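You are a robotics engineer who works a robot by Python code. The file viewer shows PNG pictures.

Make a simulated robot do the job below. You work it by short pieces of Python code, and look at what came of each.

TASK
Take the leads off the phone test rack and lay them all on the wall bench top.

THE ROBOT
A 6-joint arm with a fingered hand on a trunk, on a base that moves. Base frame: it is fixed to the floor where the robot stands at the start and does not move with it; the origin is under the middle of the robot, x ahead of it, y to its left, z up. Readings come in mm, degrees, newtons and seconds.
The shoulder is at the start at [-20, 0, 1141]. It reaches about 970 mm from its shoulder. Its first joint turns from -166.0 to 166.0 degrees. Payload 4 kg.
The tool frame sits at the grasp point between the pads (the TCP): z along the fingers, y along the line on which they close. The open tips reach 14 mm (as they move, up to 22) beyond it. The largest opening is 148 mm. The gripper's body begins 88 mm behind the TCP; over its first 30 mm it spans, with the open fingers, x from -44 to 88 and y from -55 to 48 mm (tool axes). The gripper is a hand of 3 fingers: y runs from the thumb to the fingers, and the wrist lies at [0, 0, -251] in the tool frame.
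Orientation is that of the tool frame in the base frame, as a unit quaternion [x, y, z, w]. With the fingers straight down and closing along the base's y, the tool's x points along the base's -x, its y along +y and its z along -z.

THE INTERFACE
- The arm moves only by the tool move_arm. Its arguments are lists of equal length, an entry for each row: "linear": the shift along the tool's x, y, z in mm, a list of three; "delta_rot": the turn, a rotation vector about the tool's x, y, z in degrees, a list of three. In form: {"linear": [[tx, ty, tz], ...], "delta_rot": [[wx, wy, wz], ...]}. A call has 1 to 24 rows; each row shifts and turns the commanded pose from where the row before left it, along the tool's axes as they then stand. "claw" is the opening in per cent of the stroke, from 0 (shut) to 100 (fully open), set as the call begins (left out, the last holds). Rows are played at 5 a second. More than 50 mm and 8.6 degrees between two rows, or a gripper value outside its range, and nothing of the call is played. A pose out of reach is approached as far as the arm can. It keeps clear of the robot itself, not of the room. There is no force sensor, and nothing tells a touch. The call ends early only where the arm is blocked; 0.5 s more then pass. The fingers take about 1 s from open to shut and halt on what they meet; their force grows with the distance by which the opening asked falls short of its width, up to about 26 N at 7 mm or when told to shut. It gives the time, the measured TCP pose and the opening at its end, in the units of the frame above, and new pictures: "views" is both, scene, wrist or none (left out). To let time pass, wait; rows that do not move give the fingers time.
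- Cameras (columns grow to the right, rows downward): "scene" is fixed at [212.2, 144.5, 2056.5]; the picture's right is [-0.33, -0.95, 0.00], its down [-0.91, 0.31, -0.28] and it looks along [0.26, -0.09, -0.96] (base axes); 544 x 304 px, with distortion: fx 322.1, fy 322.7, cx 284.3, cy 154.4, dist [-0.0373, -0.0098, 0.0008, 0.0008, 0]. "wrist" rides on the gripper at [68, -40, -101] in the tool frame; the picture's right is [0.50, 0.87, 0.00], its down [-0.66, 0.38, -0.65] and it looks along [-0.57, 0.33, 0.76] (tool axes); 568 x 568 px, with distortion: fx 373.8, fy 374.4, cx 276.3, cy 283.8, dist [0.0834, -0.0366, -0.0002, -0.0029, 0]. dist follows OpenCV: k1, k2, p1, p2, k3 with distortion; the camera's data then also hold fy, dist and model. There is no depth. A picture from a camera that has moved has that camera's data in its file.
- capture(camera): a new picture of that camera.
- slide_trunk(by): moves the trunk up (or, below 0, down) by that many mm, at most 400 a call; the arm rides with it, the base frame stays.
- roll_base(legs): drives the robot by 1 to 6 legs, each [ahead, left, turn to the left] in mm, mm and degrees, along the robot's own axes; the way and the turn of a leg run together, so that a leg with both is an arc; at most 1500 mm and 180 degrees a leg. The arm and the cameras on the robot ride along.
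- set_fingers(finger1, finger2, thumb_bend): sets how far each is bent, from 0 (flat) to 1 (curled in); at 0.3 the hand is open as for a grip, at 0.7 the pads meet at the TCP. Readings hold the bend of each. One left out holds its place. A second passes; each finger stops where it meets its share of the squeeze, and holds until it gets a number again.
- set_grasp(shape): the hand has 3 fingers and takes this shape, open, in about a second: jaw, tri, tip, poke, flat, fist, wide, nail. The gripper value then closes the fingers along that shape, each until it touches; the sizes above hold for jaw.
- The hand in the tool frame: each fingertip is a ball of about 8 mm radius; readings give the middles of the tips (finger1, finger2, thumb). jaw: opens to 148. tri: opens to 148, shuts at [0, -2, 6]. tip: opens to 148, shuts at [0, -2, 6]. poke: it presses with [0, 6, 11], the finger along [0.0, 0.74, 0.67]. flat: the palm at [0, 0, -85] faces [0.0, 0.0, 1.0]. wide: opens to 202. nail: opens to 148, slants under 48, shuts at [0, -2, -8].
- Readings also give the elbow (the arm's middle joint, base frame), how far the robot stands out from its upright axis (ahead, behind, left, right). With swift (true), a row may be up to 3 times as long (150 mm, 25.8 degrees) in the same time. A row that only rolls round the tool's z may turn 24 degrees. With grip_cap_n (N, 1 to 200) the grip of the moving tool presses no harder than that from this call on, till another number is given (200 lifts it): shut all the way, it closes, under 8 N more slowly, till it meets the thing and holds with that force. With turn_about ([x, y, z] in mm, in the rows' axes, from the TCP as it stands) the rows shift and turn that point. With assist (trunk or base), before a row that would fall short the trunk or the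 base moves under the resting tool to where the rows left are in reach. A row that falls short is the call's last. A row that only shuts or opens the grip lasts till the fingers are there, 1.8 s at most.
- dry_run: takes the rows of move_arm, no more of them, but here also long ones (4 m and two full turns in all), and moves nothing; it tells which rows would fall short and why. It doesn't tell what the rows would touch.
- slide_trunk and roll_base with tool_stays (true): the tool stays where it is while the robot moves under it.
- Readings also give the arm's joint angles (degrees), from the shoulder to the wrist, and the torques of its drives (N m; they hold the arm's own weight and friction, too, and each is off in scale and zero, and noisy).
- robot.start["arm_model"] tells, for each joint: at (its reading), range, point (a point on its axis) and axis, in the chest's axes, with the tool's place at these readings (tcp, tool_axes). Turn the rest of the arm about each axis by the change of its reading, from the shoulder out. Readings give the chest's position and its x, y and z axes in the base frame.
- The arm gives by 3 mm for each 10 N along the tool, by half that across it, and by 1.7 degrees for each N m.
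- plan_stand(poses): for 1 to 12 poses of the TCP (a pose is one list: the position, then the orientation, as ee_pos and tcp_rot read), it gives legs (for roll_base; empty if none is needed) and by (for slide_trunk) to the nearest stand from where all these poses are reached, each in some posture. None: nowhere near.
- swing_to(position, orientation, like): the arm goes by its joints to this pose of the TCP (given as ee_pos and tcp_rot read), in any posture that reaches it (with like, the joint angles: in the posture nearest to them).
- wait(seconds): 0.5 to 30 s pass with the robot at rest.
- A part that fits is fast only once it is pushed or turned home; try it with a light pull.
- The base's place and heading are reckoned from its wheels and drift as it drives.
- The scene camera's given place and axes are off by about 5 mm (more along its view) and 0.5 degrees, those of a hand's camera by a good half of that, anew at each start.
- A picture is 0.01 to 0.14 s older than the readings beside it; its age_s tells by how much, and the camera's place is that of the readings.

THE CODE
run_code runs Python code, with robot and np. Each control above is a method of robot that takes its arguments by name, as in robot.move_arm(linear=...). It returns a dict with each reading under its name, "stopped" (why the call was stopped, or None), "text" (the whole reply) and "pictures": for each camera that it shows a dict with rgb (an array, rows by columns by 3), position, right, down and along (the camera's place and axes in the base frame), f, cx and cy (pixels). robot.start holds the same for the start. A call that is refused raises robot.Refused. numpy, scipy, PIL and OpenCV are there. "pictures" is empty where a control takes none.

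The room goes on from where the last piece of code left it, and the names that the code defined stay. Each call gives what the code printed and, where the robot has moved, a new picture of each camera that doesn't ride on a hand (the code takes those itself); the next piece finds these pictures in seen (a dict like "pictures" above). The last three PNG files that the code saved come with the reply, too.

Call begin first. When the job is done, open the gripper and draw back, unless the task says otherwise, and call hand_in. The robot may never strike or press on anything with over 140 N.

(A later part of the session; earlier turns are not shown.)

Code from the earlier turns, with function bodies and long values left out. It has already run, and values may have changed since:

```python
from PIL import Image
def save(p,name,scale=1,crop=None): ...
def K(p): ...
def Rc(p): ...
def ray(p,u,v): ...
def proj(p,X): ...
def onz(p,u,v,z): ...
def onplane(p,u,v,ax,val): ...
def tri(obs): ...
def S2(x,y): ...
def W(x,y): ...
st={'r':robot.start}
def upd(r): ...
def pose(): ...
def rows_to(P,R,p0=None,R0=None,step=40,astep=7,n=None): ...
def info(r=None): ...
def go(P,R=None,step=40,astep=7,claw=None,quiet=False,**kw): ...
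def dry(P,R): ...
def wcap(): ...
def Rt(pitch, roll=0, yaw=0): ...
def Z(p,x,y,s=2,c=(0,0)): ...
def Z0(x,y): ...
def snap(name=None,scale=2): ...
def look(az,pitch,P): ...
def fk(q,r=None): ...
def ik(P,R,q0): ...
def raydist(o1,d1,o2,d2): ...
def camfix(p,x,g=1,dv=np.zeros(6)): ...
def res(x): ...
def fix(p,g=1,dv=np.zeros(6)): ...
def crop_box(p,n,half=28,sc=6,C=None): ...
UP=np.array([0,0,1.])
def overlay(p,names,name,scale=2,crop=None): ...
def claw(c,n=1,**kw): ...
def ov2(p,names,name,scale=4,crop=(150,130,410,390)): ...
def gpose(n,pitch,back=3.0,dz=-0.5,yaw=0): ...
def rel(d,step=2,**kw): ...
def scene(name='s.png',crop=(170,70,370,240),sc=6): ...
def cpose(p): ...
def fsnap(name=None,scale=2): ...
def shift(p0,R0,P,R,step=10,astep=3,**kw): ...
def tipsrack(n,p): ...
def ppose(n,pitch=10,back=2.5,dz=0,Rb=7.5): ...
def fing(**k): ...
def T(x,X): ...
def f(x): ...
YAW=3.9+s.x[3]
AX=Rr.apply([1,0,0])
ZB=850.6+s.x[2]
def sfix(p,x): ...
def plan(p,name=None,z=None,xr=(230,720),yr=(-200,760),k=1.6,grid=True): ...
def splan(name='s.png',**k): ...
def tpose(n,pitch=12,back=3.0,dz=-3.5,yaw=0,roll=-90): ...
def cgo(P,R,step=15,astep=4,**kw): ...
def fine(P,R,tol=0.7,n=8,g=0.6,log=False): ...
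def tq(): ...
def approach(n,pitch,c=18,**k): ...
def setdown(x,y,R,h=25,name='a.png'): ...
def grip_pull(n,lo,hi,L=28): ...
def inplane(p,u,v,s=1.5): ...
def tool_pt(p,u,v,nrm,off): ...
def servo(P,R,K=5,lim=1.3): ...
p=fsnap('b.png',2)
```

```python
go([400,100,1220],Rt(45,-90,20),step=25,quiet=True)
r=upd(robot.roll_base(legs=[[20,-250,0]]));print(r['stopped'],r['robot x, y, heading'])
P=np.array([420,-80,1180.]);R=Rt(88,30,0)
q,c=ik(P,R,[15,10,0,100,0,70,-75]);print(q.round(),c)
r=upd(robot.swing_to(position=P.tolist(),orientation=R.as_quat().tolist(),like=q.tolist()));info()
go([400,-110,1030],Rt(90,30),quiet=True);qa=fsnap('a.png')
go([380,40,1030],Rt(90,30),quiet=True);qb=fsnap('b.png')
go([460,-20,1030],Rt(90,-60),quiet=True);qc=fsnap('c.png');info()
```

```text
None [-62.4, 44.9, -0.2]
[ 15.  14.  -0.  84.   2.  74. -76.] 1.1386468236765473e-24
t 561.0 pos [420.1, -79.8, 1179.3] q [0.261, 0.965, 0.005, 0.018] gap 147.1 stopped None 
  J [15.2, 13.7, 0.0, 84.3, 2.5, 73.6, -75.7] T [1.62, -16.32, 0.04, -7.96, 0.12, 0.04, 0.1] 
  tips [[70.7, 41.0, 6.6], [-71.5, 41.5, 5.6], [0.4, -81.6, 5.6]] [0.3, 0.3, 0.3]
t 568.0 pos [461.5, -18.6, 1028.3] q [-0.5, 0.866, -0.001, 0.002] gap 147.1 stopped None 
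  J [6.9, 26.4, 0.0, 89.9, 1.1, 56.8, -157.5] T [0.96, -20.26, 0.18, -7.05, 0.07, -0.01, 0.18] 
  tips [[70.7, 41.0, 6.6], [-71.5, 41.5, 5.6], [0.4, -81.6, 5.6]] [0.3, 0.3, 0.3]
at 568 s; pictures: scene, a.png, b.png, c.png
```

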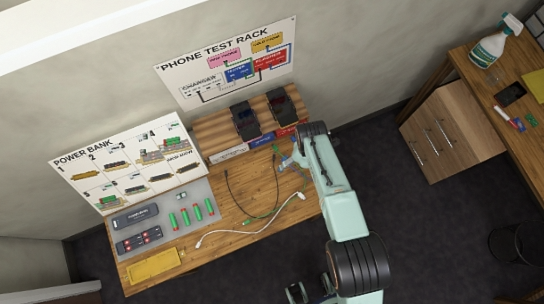

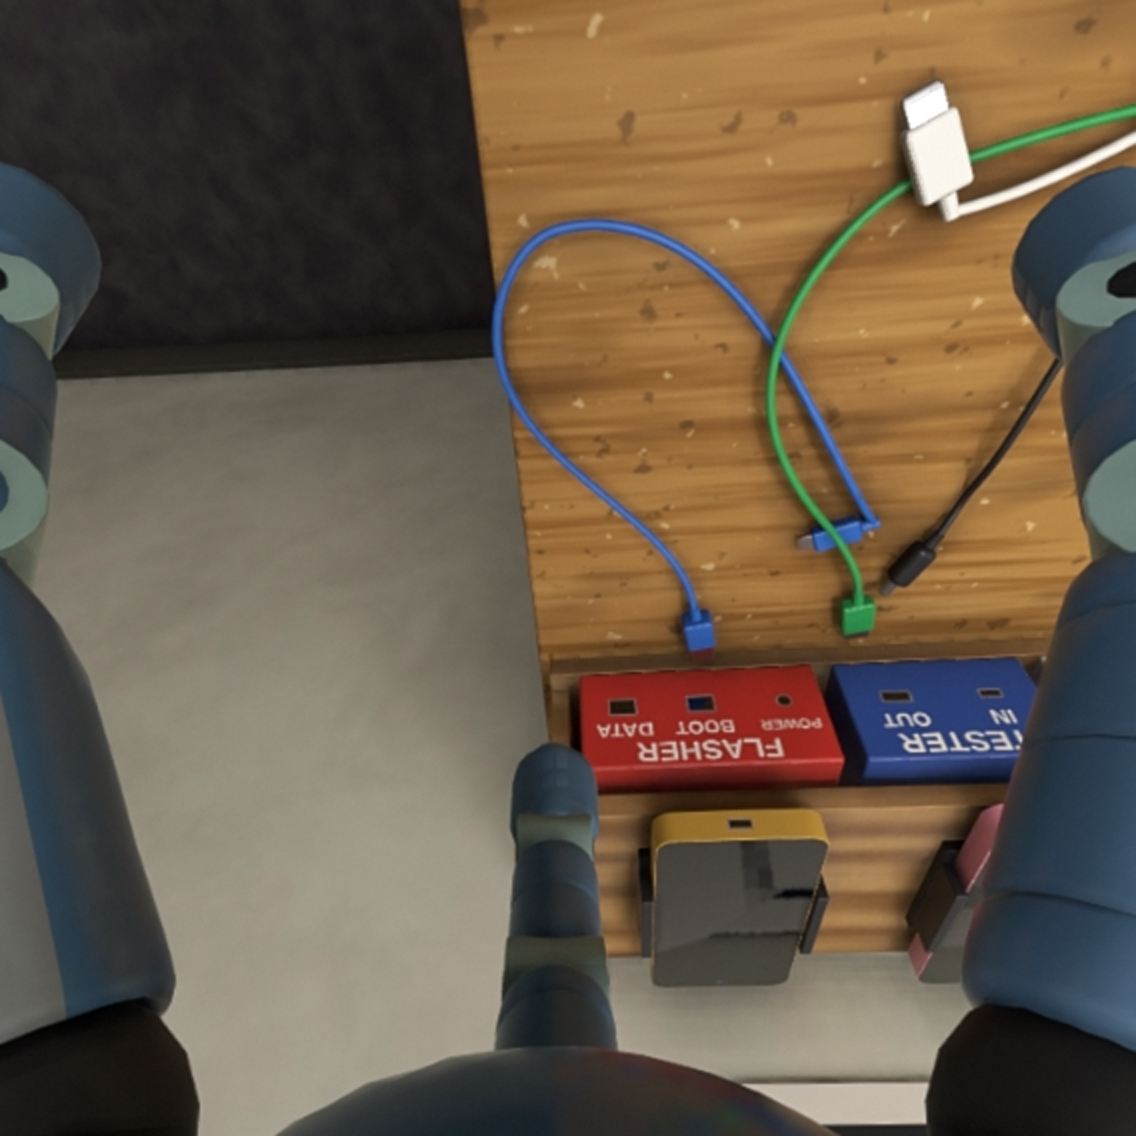

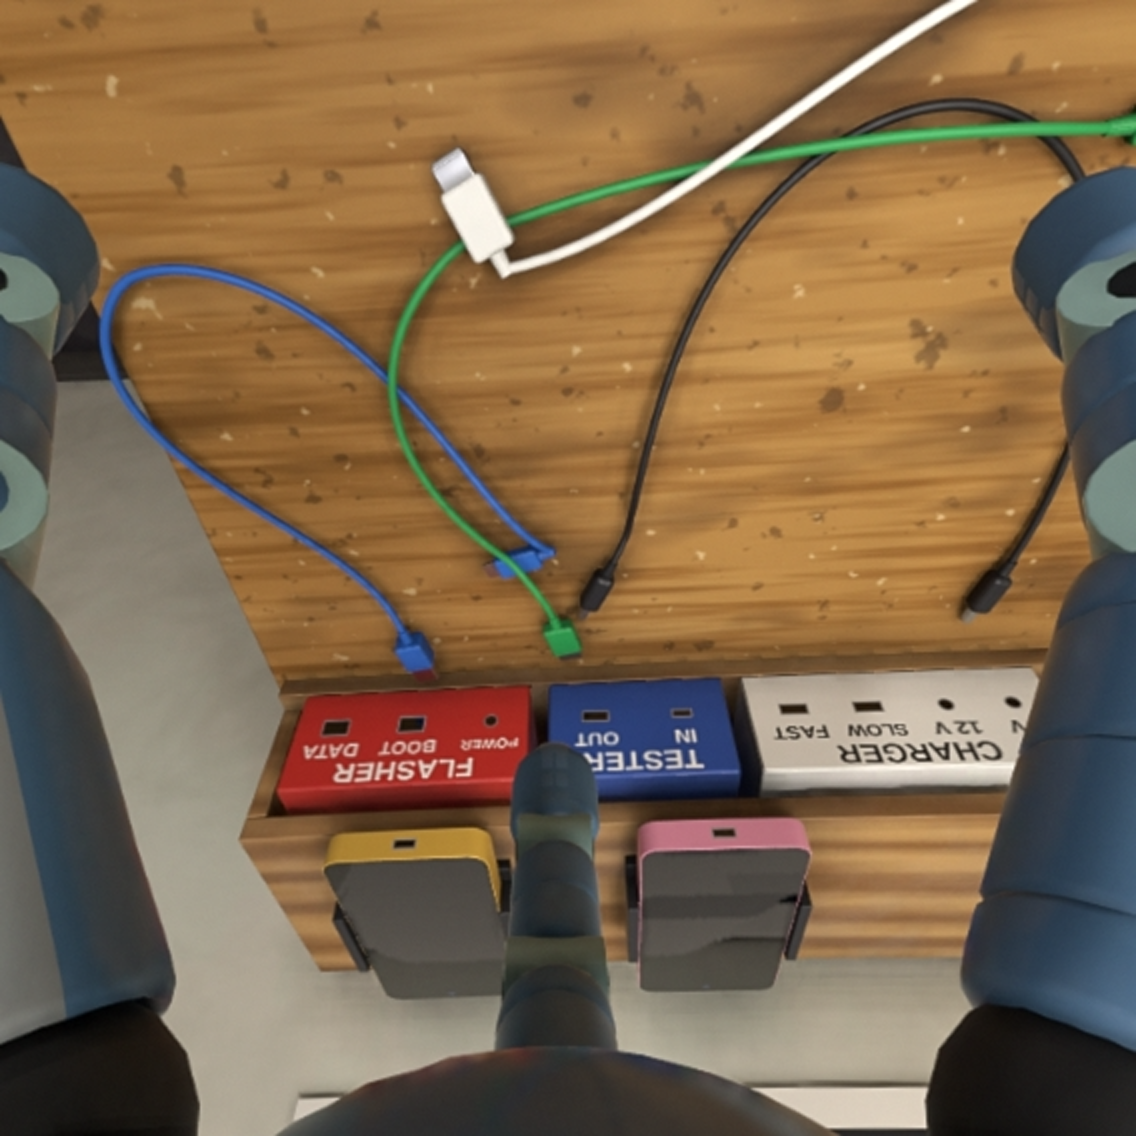

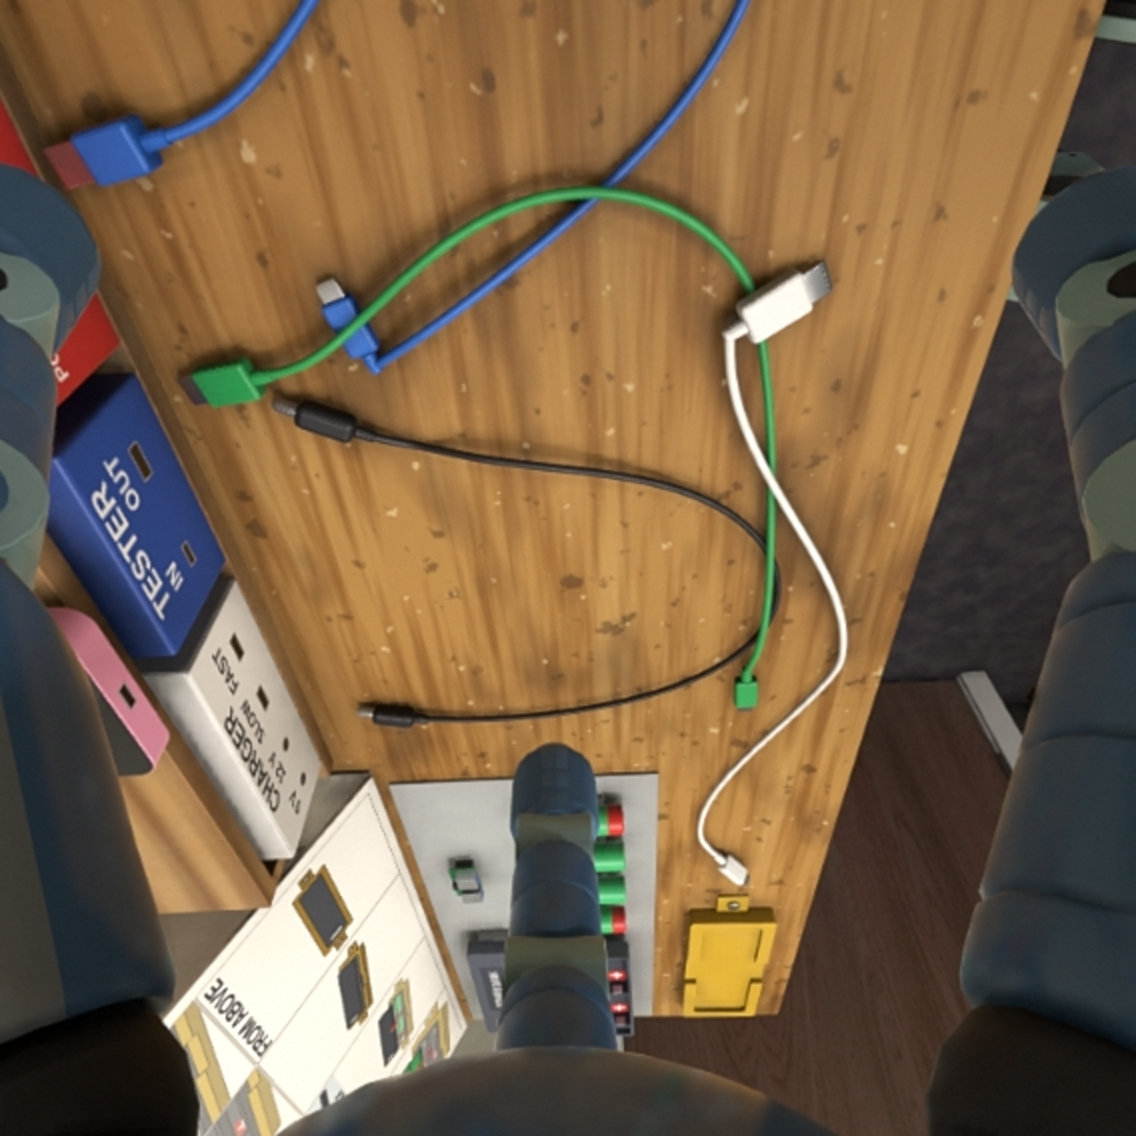

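```python
for nm,a,b,c in [('spot',(862,80),(376,152),(888,262)),('spot2',(733,223),(273,272),None),('spot3',(618,634),(346,658),None),('whiteA',(938,158),(477,217),(778,306)),('whiteA tip',(925,100),(451,168),(817,281)),('white kink',(950,215),(505,272),(728,335)),('blueA',(699,632),(414,651),(117,151)),('blueA tip',(703,658),(426,677),(62,168)),('greenA',(857,615),(562,637),(226,383)),('blueC',(835,534),(520,562),(350,327)),('blackF',(911,564),(596,591),(324,420)),('cross g/b',(779,349),(393,386),(602,193)),('boot',(701,703),(411,724),None),('rack corner',(551,660),(279,684),None)]:
    o=[Z(q_,*x) for q_,x in zip((qa,qb,qc),(a,b,c)) if x];X,e=tri(o);print(nm,X,e)
    if nm=='spot2': zb=X[2]
ZB2=zb
im=plan(qa,None,z=ZB2+2,xr=(330,650),yr=(-170,80),k=4);Image.fromarray(im).save('a.png')
```

```text
spot [358.24 -17.69 877.52] [8.34 2.93 6.22]
spot2 [396.65 -55.21 873.62] [1.43 1.43]
spot3 [614.66 -76.17 846.65] [0.15 0.15]
whiteA [381.95  10.67 858.35] [1.93 1.46 1.74]
whiteA tip [368.11   3.21 853.71] [0.94 0.85 1.06]
white kink [398.57  19.73 860.88] [1.55 1.17 1.32]
blueA [599.42 -35.97 857.14] [2.   1.48 0.74]
blueA tip [617.63 -31.37 858.93] [1.75 1.15 0.76]
greenA [589.75  43.11 855.04] [1.17 0.98 0.21]
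blueC [539.4   21.12 852.27] [1.62 1.04 1.15]
blackF [555.72  59.27 855.11] [1.04 0.6  0.8 ]
cross g/b [446.11 -26.21 856.11] [1.94 1.49 0.82]
boot [624.51 -35.81 884.76] [0.75 0.75]
rack corner [ 625.61 -112.47  855.8 ] [0.09 0.09]
at 568 s; pictures: a.png
```

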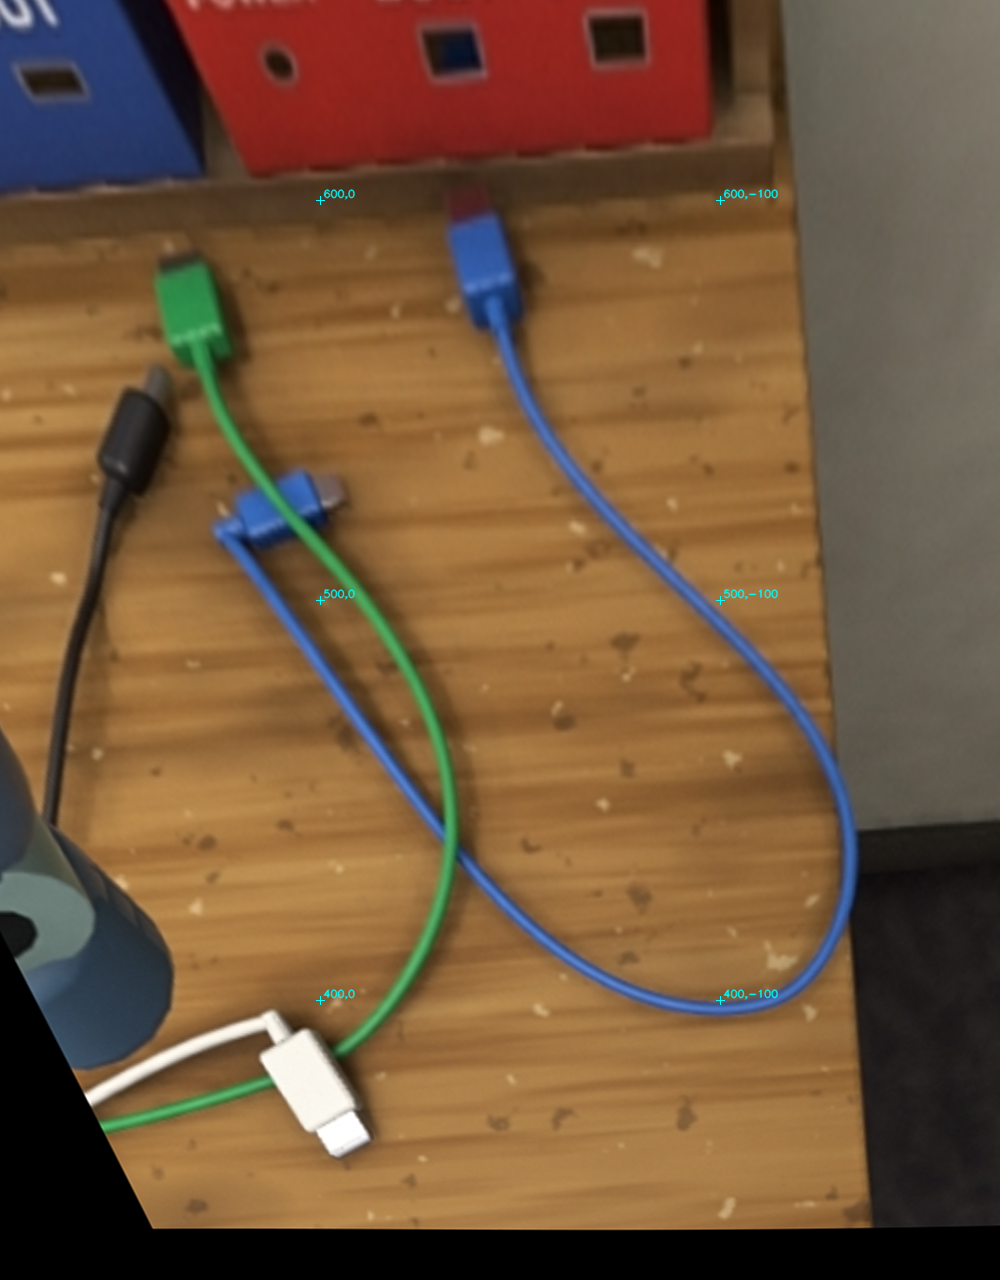

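```python
ZB2=848.8
im=plan(qa,None,z=ZB2+2,xr=(330,650),yr=(-170,80),k=4);Image.fromarray(im).save('a.png')
Rv=Rt(90,30)
go([480,-70,930],Rv,claw=2,step=20,quiet=True)
go([480,-70,872],Rv,step=10)
upd(robot.wait(seconds=0.5));Tb=np.array(st['r']['joint torques']);z0=st['r']['ee_pos'][2]
for k in range(16):
    rel(-0.8*UP);upd(robot.wait(seconds=0.5));d=np.array(st['r']['joint torques'])-Tb
    print(k,round(z0-0.8*(k+1),1),st['r']['ee_pos'],d[[1,3]])
    if d[1]>1.3: break
p=fsnap('b.png',1.5)
```

```text
t 572.7 pos [478.6, -68.7, 872.2] q [0.259, 0.966, -0.002, -0.001] gap 19.6 stopped None 
  J [11.4, 43.7, 0.0, 87.3, 1.6, 42.7, -72.7] T [1.28, -23.25, -0.04, -6.06, 0.06, 0.14, 0.17] 
  tips [[15.6, 10.0, 5.3], [-15.6, 9.4, 6.4], [0.4, -19.1, 6.3]] [0.64, 0.65, 0.65]
0 871.8 [478.6, -68.8, 872.6] [-0.06  0.12]
1 871.0 [478.9, -70.4, 871.9] [0.   0.09]
2 870.2 [478.4, -69.3, 869.6] [0.1  0.15]
3 869.4 [478.0, -69.3, 869.4] [ 0.01 -0.04]
4 868.6 [479.5, -70.5, 867.0] [-0.29  0.34]
5 867.8 [479.4, -70.0, 866.0] [-0.16  0.11]
6 867.0 [480.5, -69.9, 865.8] [-0.28 -0.04]
7 866.2 [480.4, -69.8, 865.3] [0.81 0.3 ]
8 865.4 [479.9, -70.6, 864.8] [1.38 1.17]
at 582 s; pictures: scene, a.png, b.png
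```

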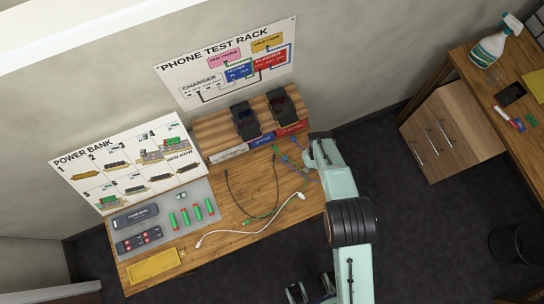

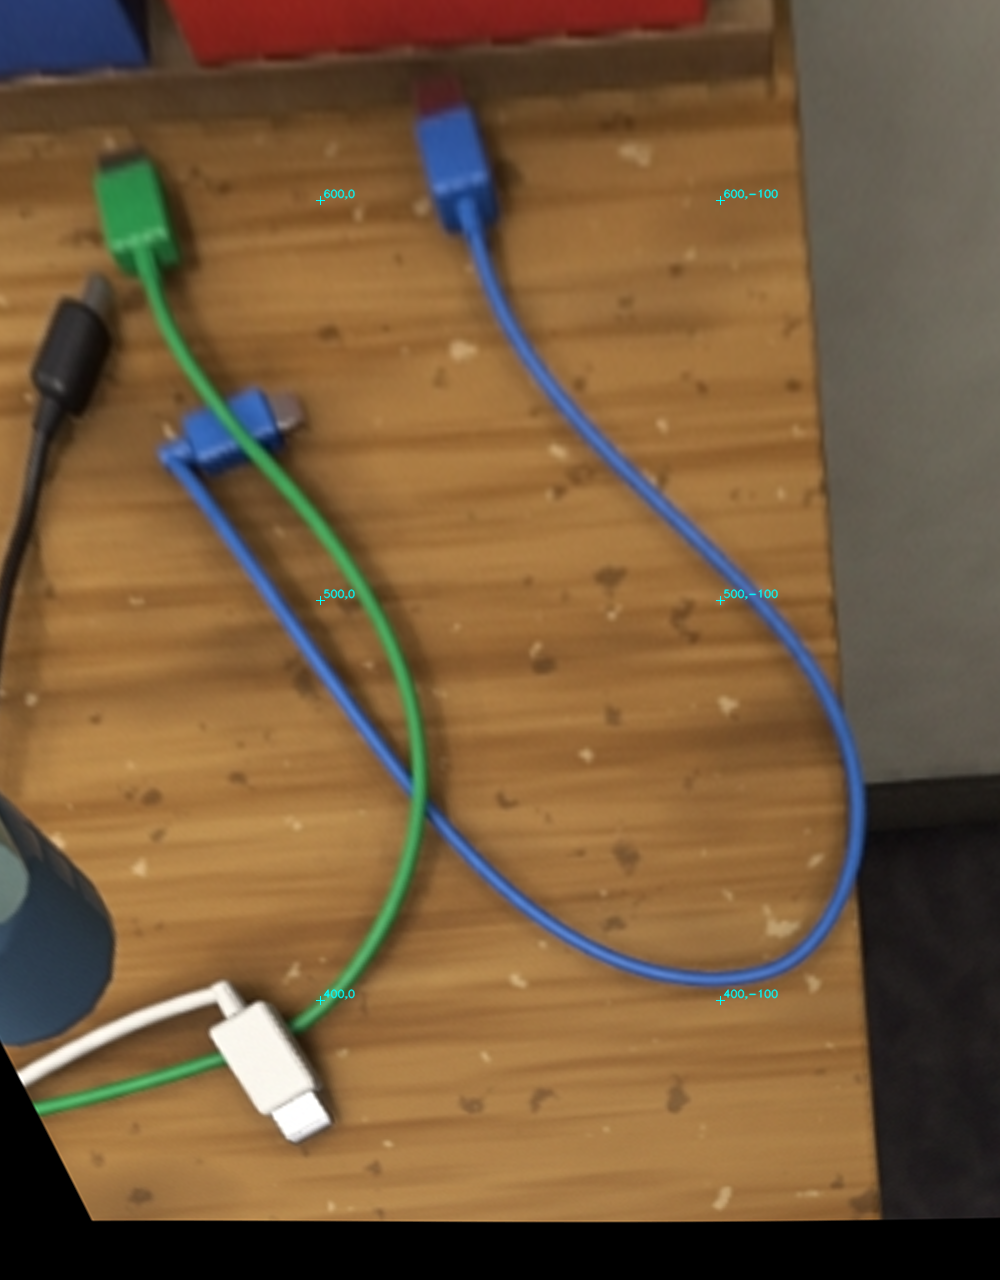

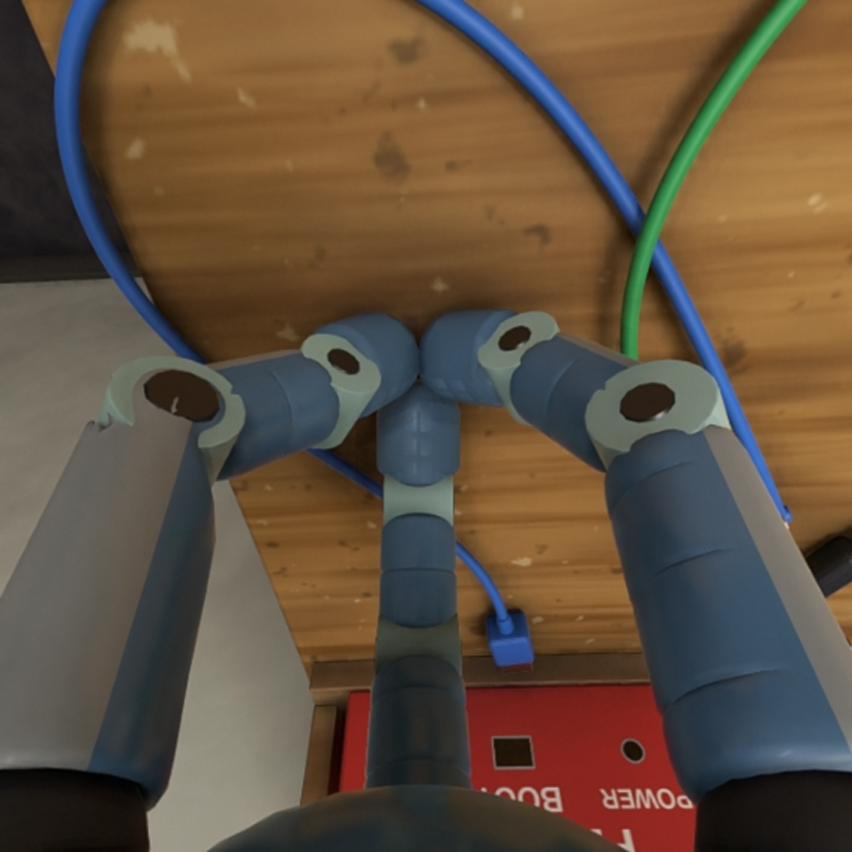

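```python
rel(2.4*UP)
rel(np.array([-52,-14,0.]),6);tq()
rel(np.array([-46,14,0.]),4);tq()
p=fsnap('a.png',1.5)
rel(np.array([14,0,0.]),4);rel(40*UP,8)
go([400,-110,1030],Rv,quiet=True,claw=100);qa=fsnap()
plan(qa,'b.png',z=ZB2+2,xr=(320,650),yr=(-170,80),k=3.5);
```

```text
T [1.41, -21.32, -0.01, -5.81, 0.04, 0.13, 0.16]
   T [1.05, -19.47, 0.1, -4.83, 0.07, 0.11, 0.17]
at 593 s; pictures: scene, a.png, b.png
```

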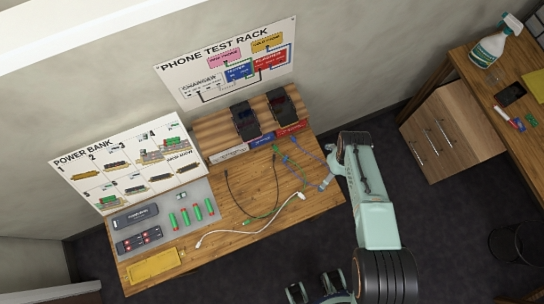

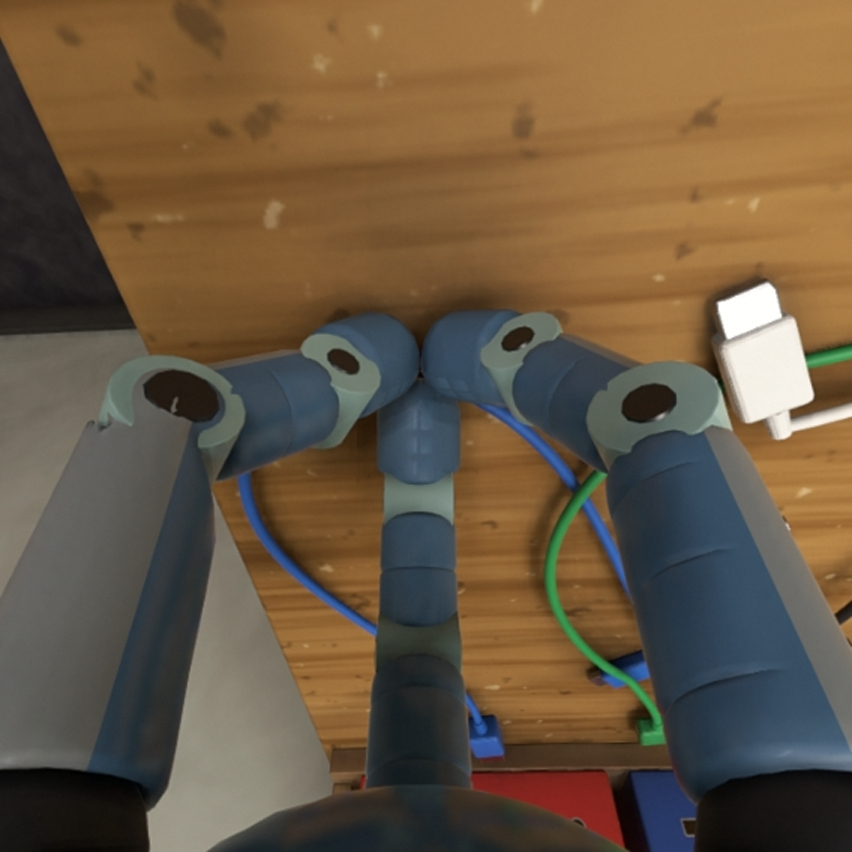

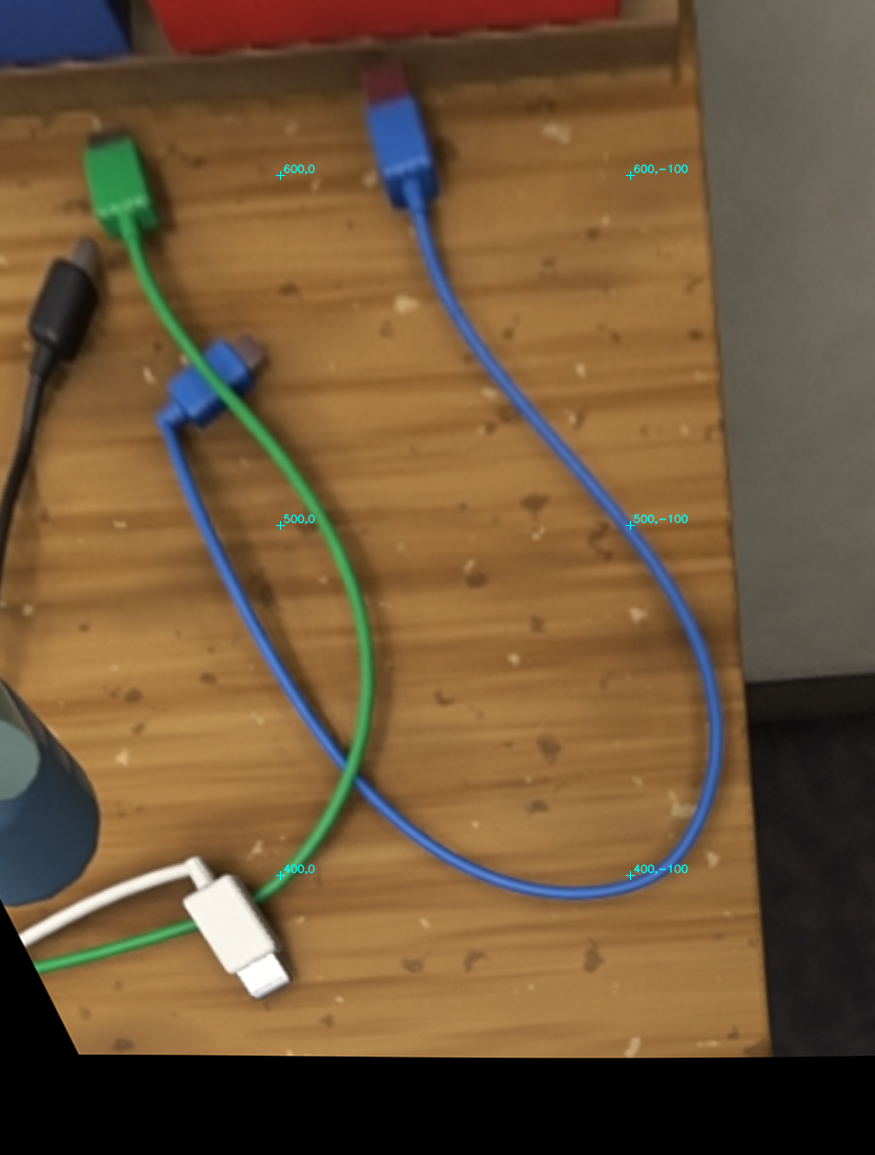

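```python
Rp=Rt(65,-30,YAW)
go([500,-40,1010],Rt(75,-30,YAW),claw=2,step=25,quiet=True)
go([560,-36,930],Rp,step=15,quiet=True);claw(2,4)
p=fsnap()
t1=np.array(st['r']['fingertips'][0]);print(st['r']['fingertips'],Rp.apply(st['r']['fingertips']))
tgt=np.array([593,-35,880.])-Rp.apply(t1)
cgo(tgt-[15,0,-15],Rp,step=8);tq()
pe=fsnap('a.png',2)
cgo(tgt,Rp,step=4);tq()
p=fsnap('b.png',2);print(p['R'].apply(st['r']['fingertips'])+p['P']);info()
```

```text
[[8.0, 6.0, 5.8], [-7.5, 4.0, 6.3], [0.5, -49.6, 5.8]] [[ -6.61   0.77  -9.45]
 [  6.25   7.64  -3.81]
 [ 27.31 -41.51   5.04]]
   T [1.35, -23.52, -0.19, -6.4, 0.17, -0.5, 0.1]
   T [1.07, -24.13, 0.1, -6.68, 0.14, -0.49, 0.08]
[[593.61 -36.76 879.37]
 [607.33 -28.25 886.25]
 [608.26 -45.7  886.46]]
t 604.3 pos [602.7, -34.3, 889.9] q [-0.283, 0.934, -0.049, 0.211] gap 2.6 stopped None 
  J [8.4, 45.6, 0.0, 84.1, 17.9, 20.2, -147.5] T [1.21, -23.75, 0.0, -6.57, 0.16, -0.42, 0.08] 
  tips [[8.7, 6.2, 6.1], [-8.8, 4.9, 5.9], [0.0, -10.2, 5.6]] [0.69, 0.69, 0.69]
at 604 s; pictures: scene, a.png, b.png
```

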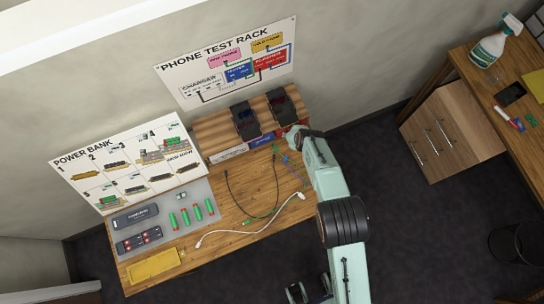

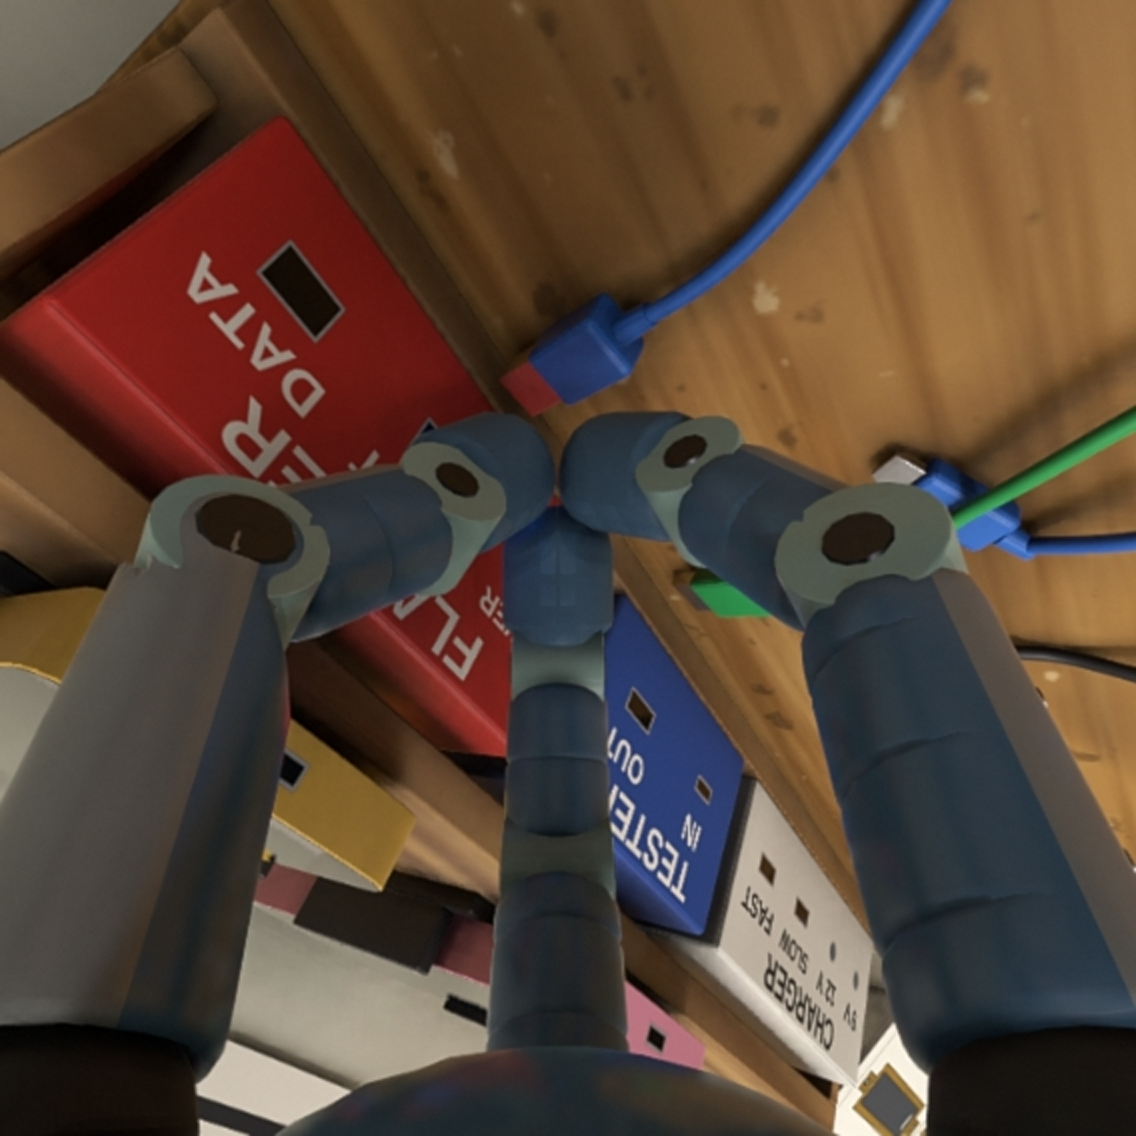

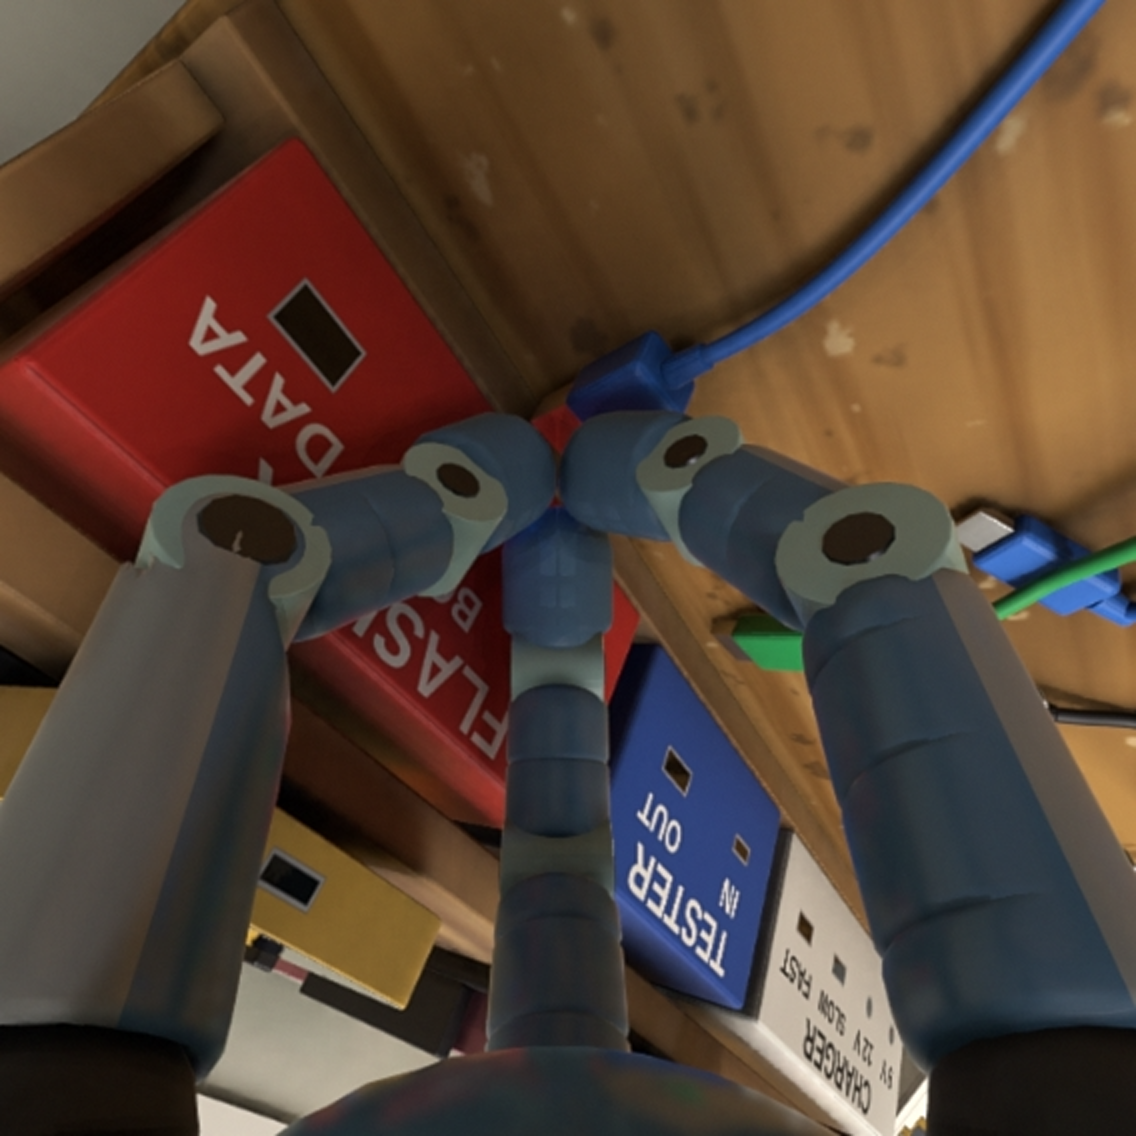

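```python
top=onz(*Z(pe,578,353),ZB2+8);print('top',top,'tongue tip',onz(*Z(pe,517,397),ZB2+6),'rack foot',onz(*Z(pe,500,355),ZB2))
b1=p['R'].apply(st['r']['fingertips'][0])+p['P']
d=top-b1;d[2]=-8;d[0]=min(d[0]-2,4);print(d)
rel(d,3);upd(robot.wait(seconds=0.5));Tb=np.array(st['r']['joint torques'])
for k in range(12):
    rel(-1.0*UP);upd(robot.wait(seconds=0.5));dT=np.array(st['r']['joint torques'])-Tb
    print(k,st['r']['ee_pos'],dT[[0,1,3]])
    if dT[1]>1.5 or abs(dT[3])>1.6: break
p=fsnap('a.png',1.5);print(p['R'].apply(st['r']['fingertips'])+p['P'])
```

```text
top [598.89 -36.27 856.8 ] tongue tip [621.33 -27.58 854.8 ] rack foot [624.44 -35.67 848.8 ]
[ 3.28  0.49 -8.  ]
0 [606.5, -34.7, 881.0] [-0.26  0.32 -0.04]
1 [605.2, -34.0, 879.3] [-0.19  0.22 -0.23]
2 [604.4, -33.5, 878.3] [-0.36  0.58  0.19]
3 [604.9, -33.9, 877.9] [0.09 1.4  0.75]
4 [604.7, -33.7, 877.7] [0.28 2.63 1.46]
[[599.32 -36.11 868.08]
 [610.96 -27.25 873.78]
 [611.88 -44.7  874.01]]
at 611 s; pictures: scene, a.png
```

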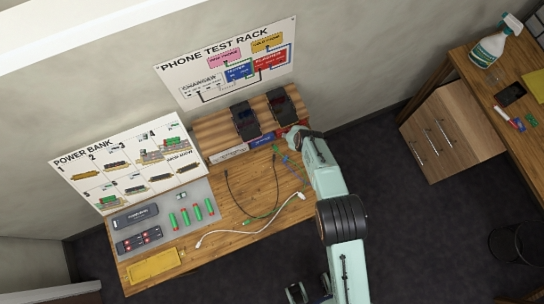

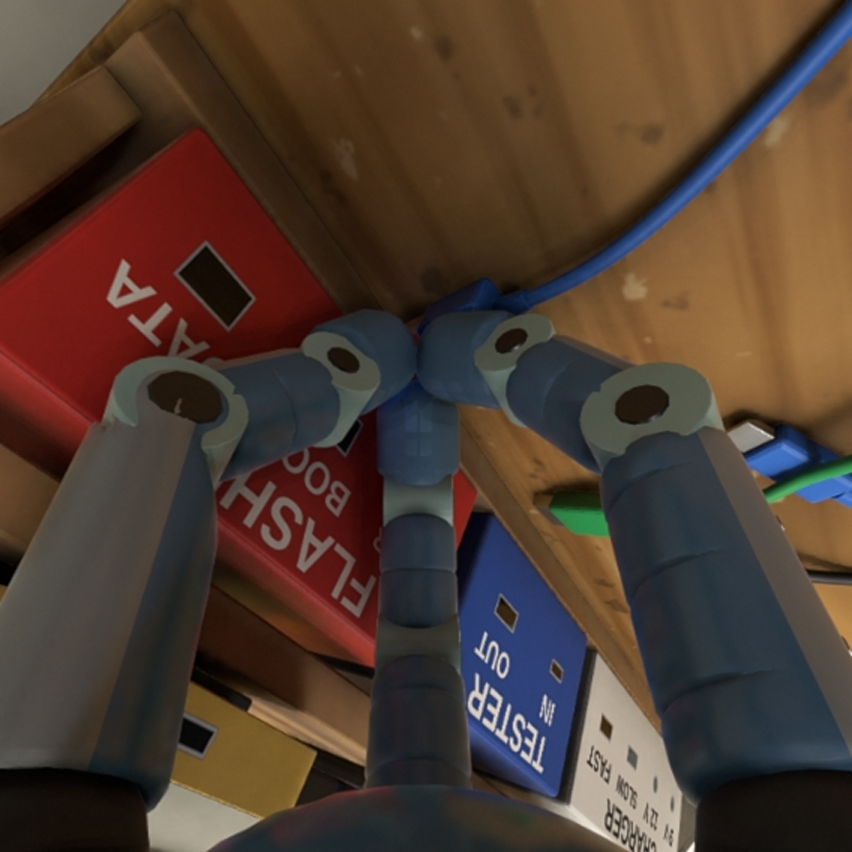

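```python
rel(np.array([-28,20,0.]),3);tq()
p=fsnap('a.png',1.5)
rel(30*UP,6)
go([480,-50,1010],Rt(78,0,0),step=20,quiet=True)
go([400,-110,1030],Rv,quiet=True,claw=100);qa=fsnap()
plan(qa,'b.png',z=ZB2+2,xr=(320,650),yr=(-170,80),k=3.5);
```

```text
T [1.48, -23.08, 0.12, -6.33, 0.15, -0.31, 0.1]
at 620 s; pictures: scene, a.png, b.png
```

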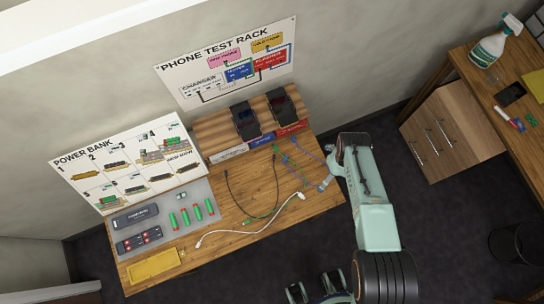

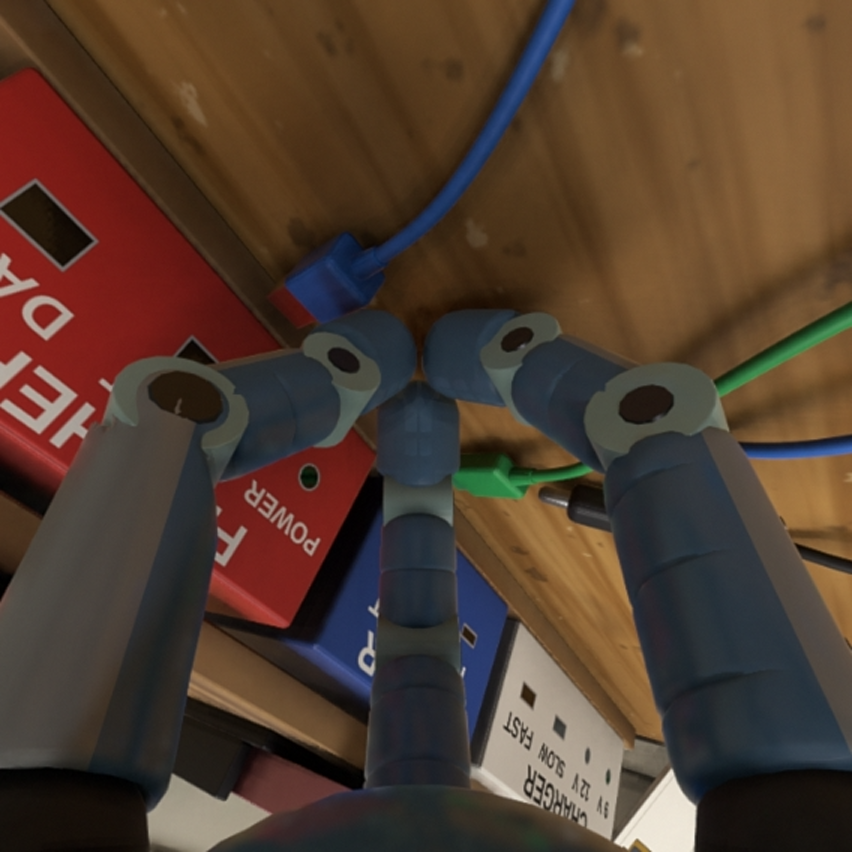

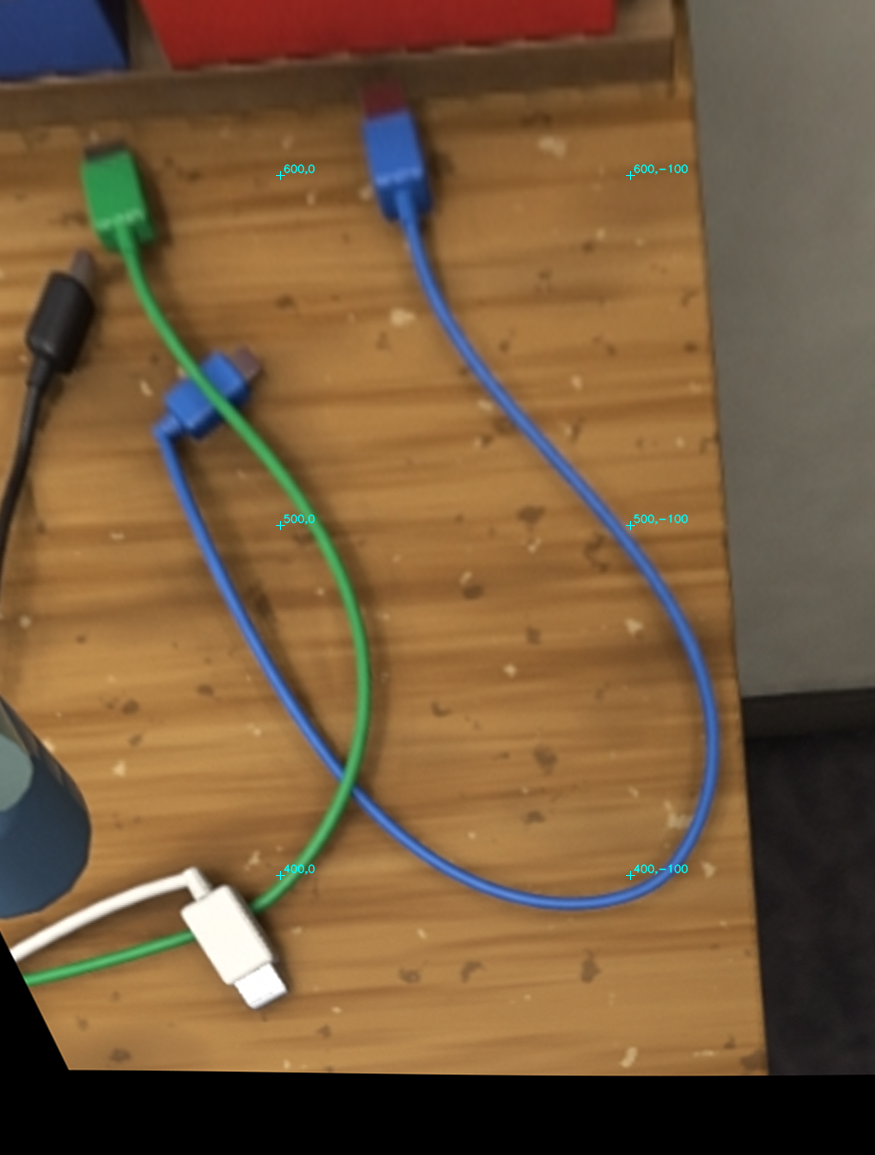

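```python
Rn=Rt(90,-38)
go([520,-80,960],Rn,step=25,quiet=True)
upd(robot.set_grasp(shape='nail'));claw(13,6)
cgo([528,-77,885],Rn,step=12)
p=fsnap('a.png',2);info()
plan(p,'b.png',z=ZB2+3,xr=(470,640),yr=(-140,20),k=5);print(p['P'])
```

```text
t 630.1 pos [527.4, -73.4, 884.8] q [-0.324, 0.946, 0.001, -0.001] gap 18.7 stopped None 
  J [11.0, 48.9, 0.0, 73.5, 1.6, 51.3, -139.9] T [0.99, -24.6, 0.08, -6.73, -0.02, 0.05, 0.14] 
  tips [[14.5, 9.3, -8.1], [-15.6, 9.0, -8.5], [-0.4, -18.5, -7.6]] [0.7, 0.71, 0.58]
[527.86 -77.42 884.19]
at 630 s; pictures: scene, a.png, b.png
```

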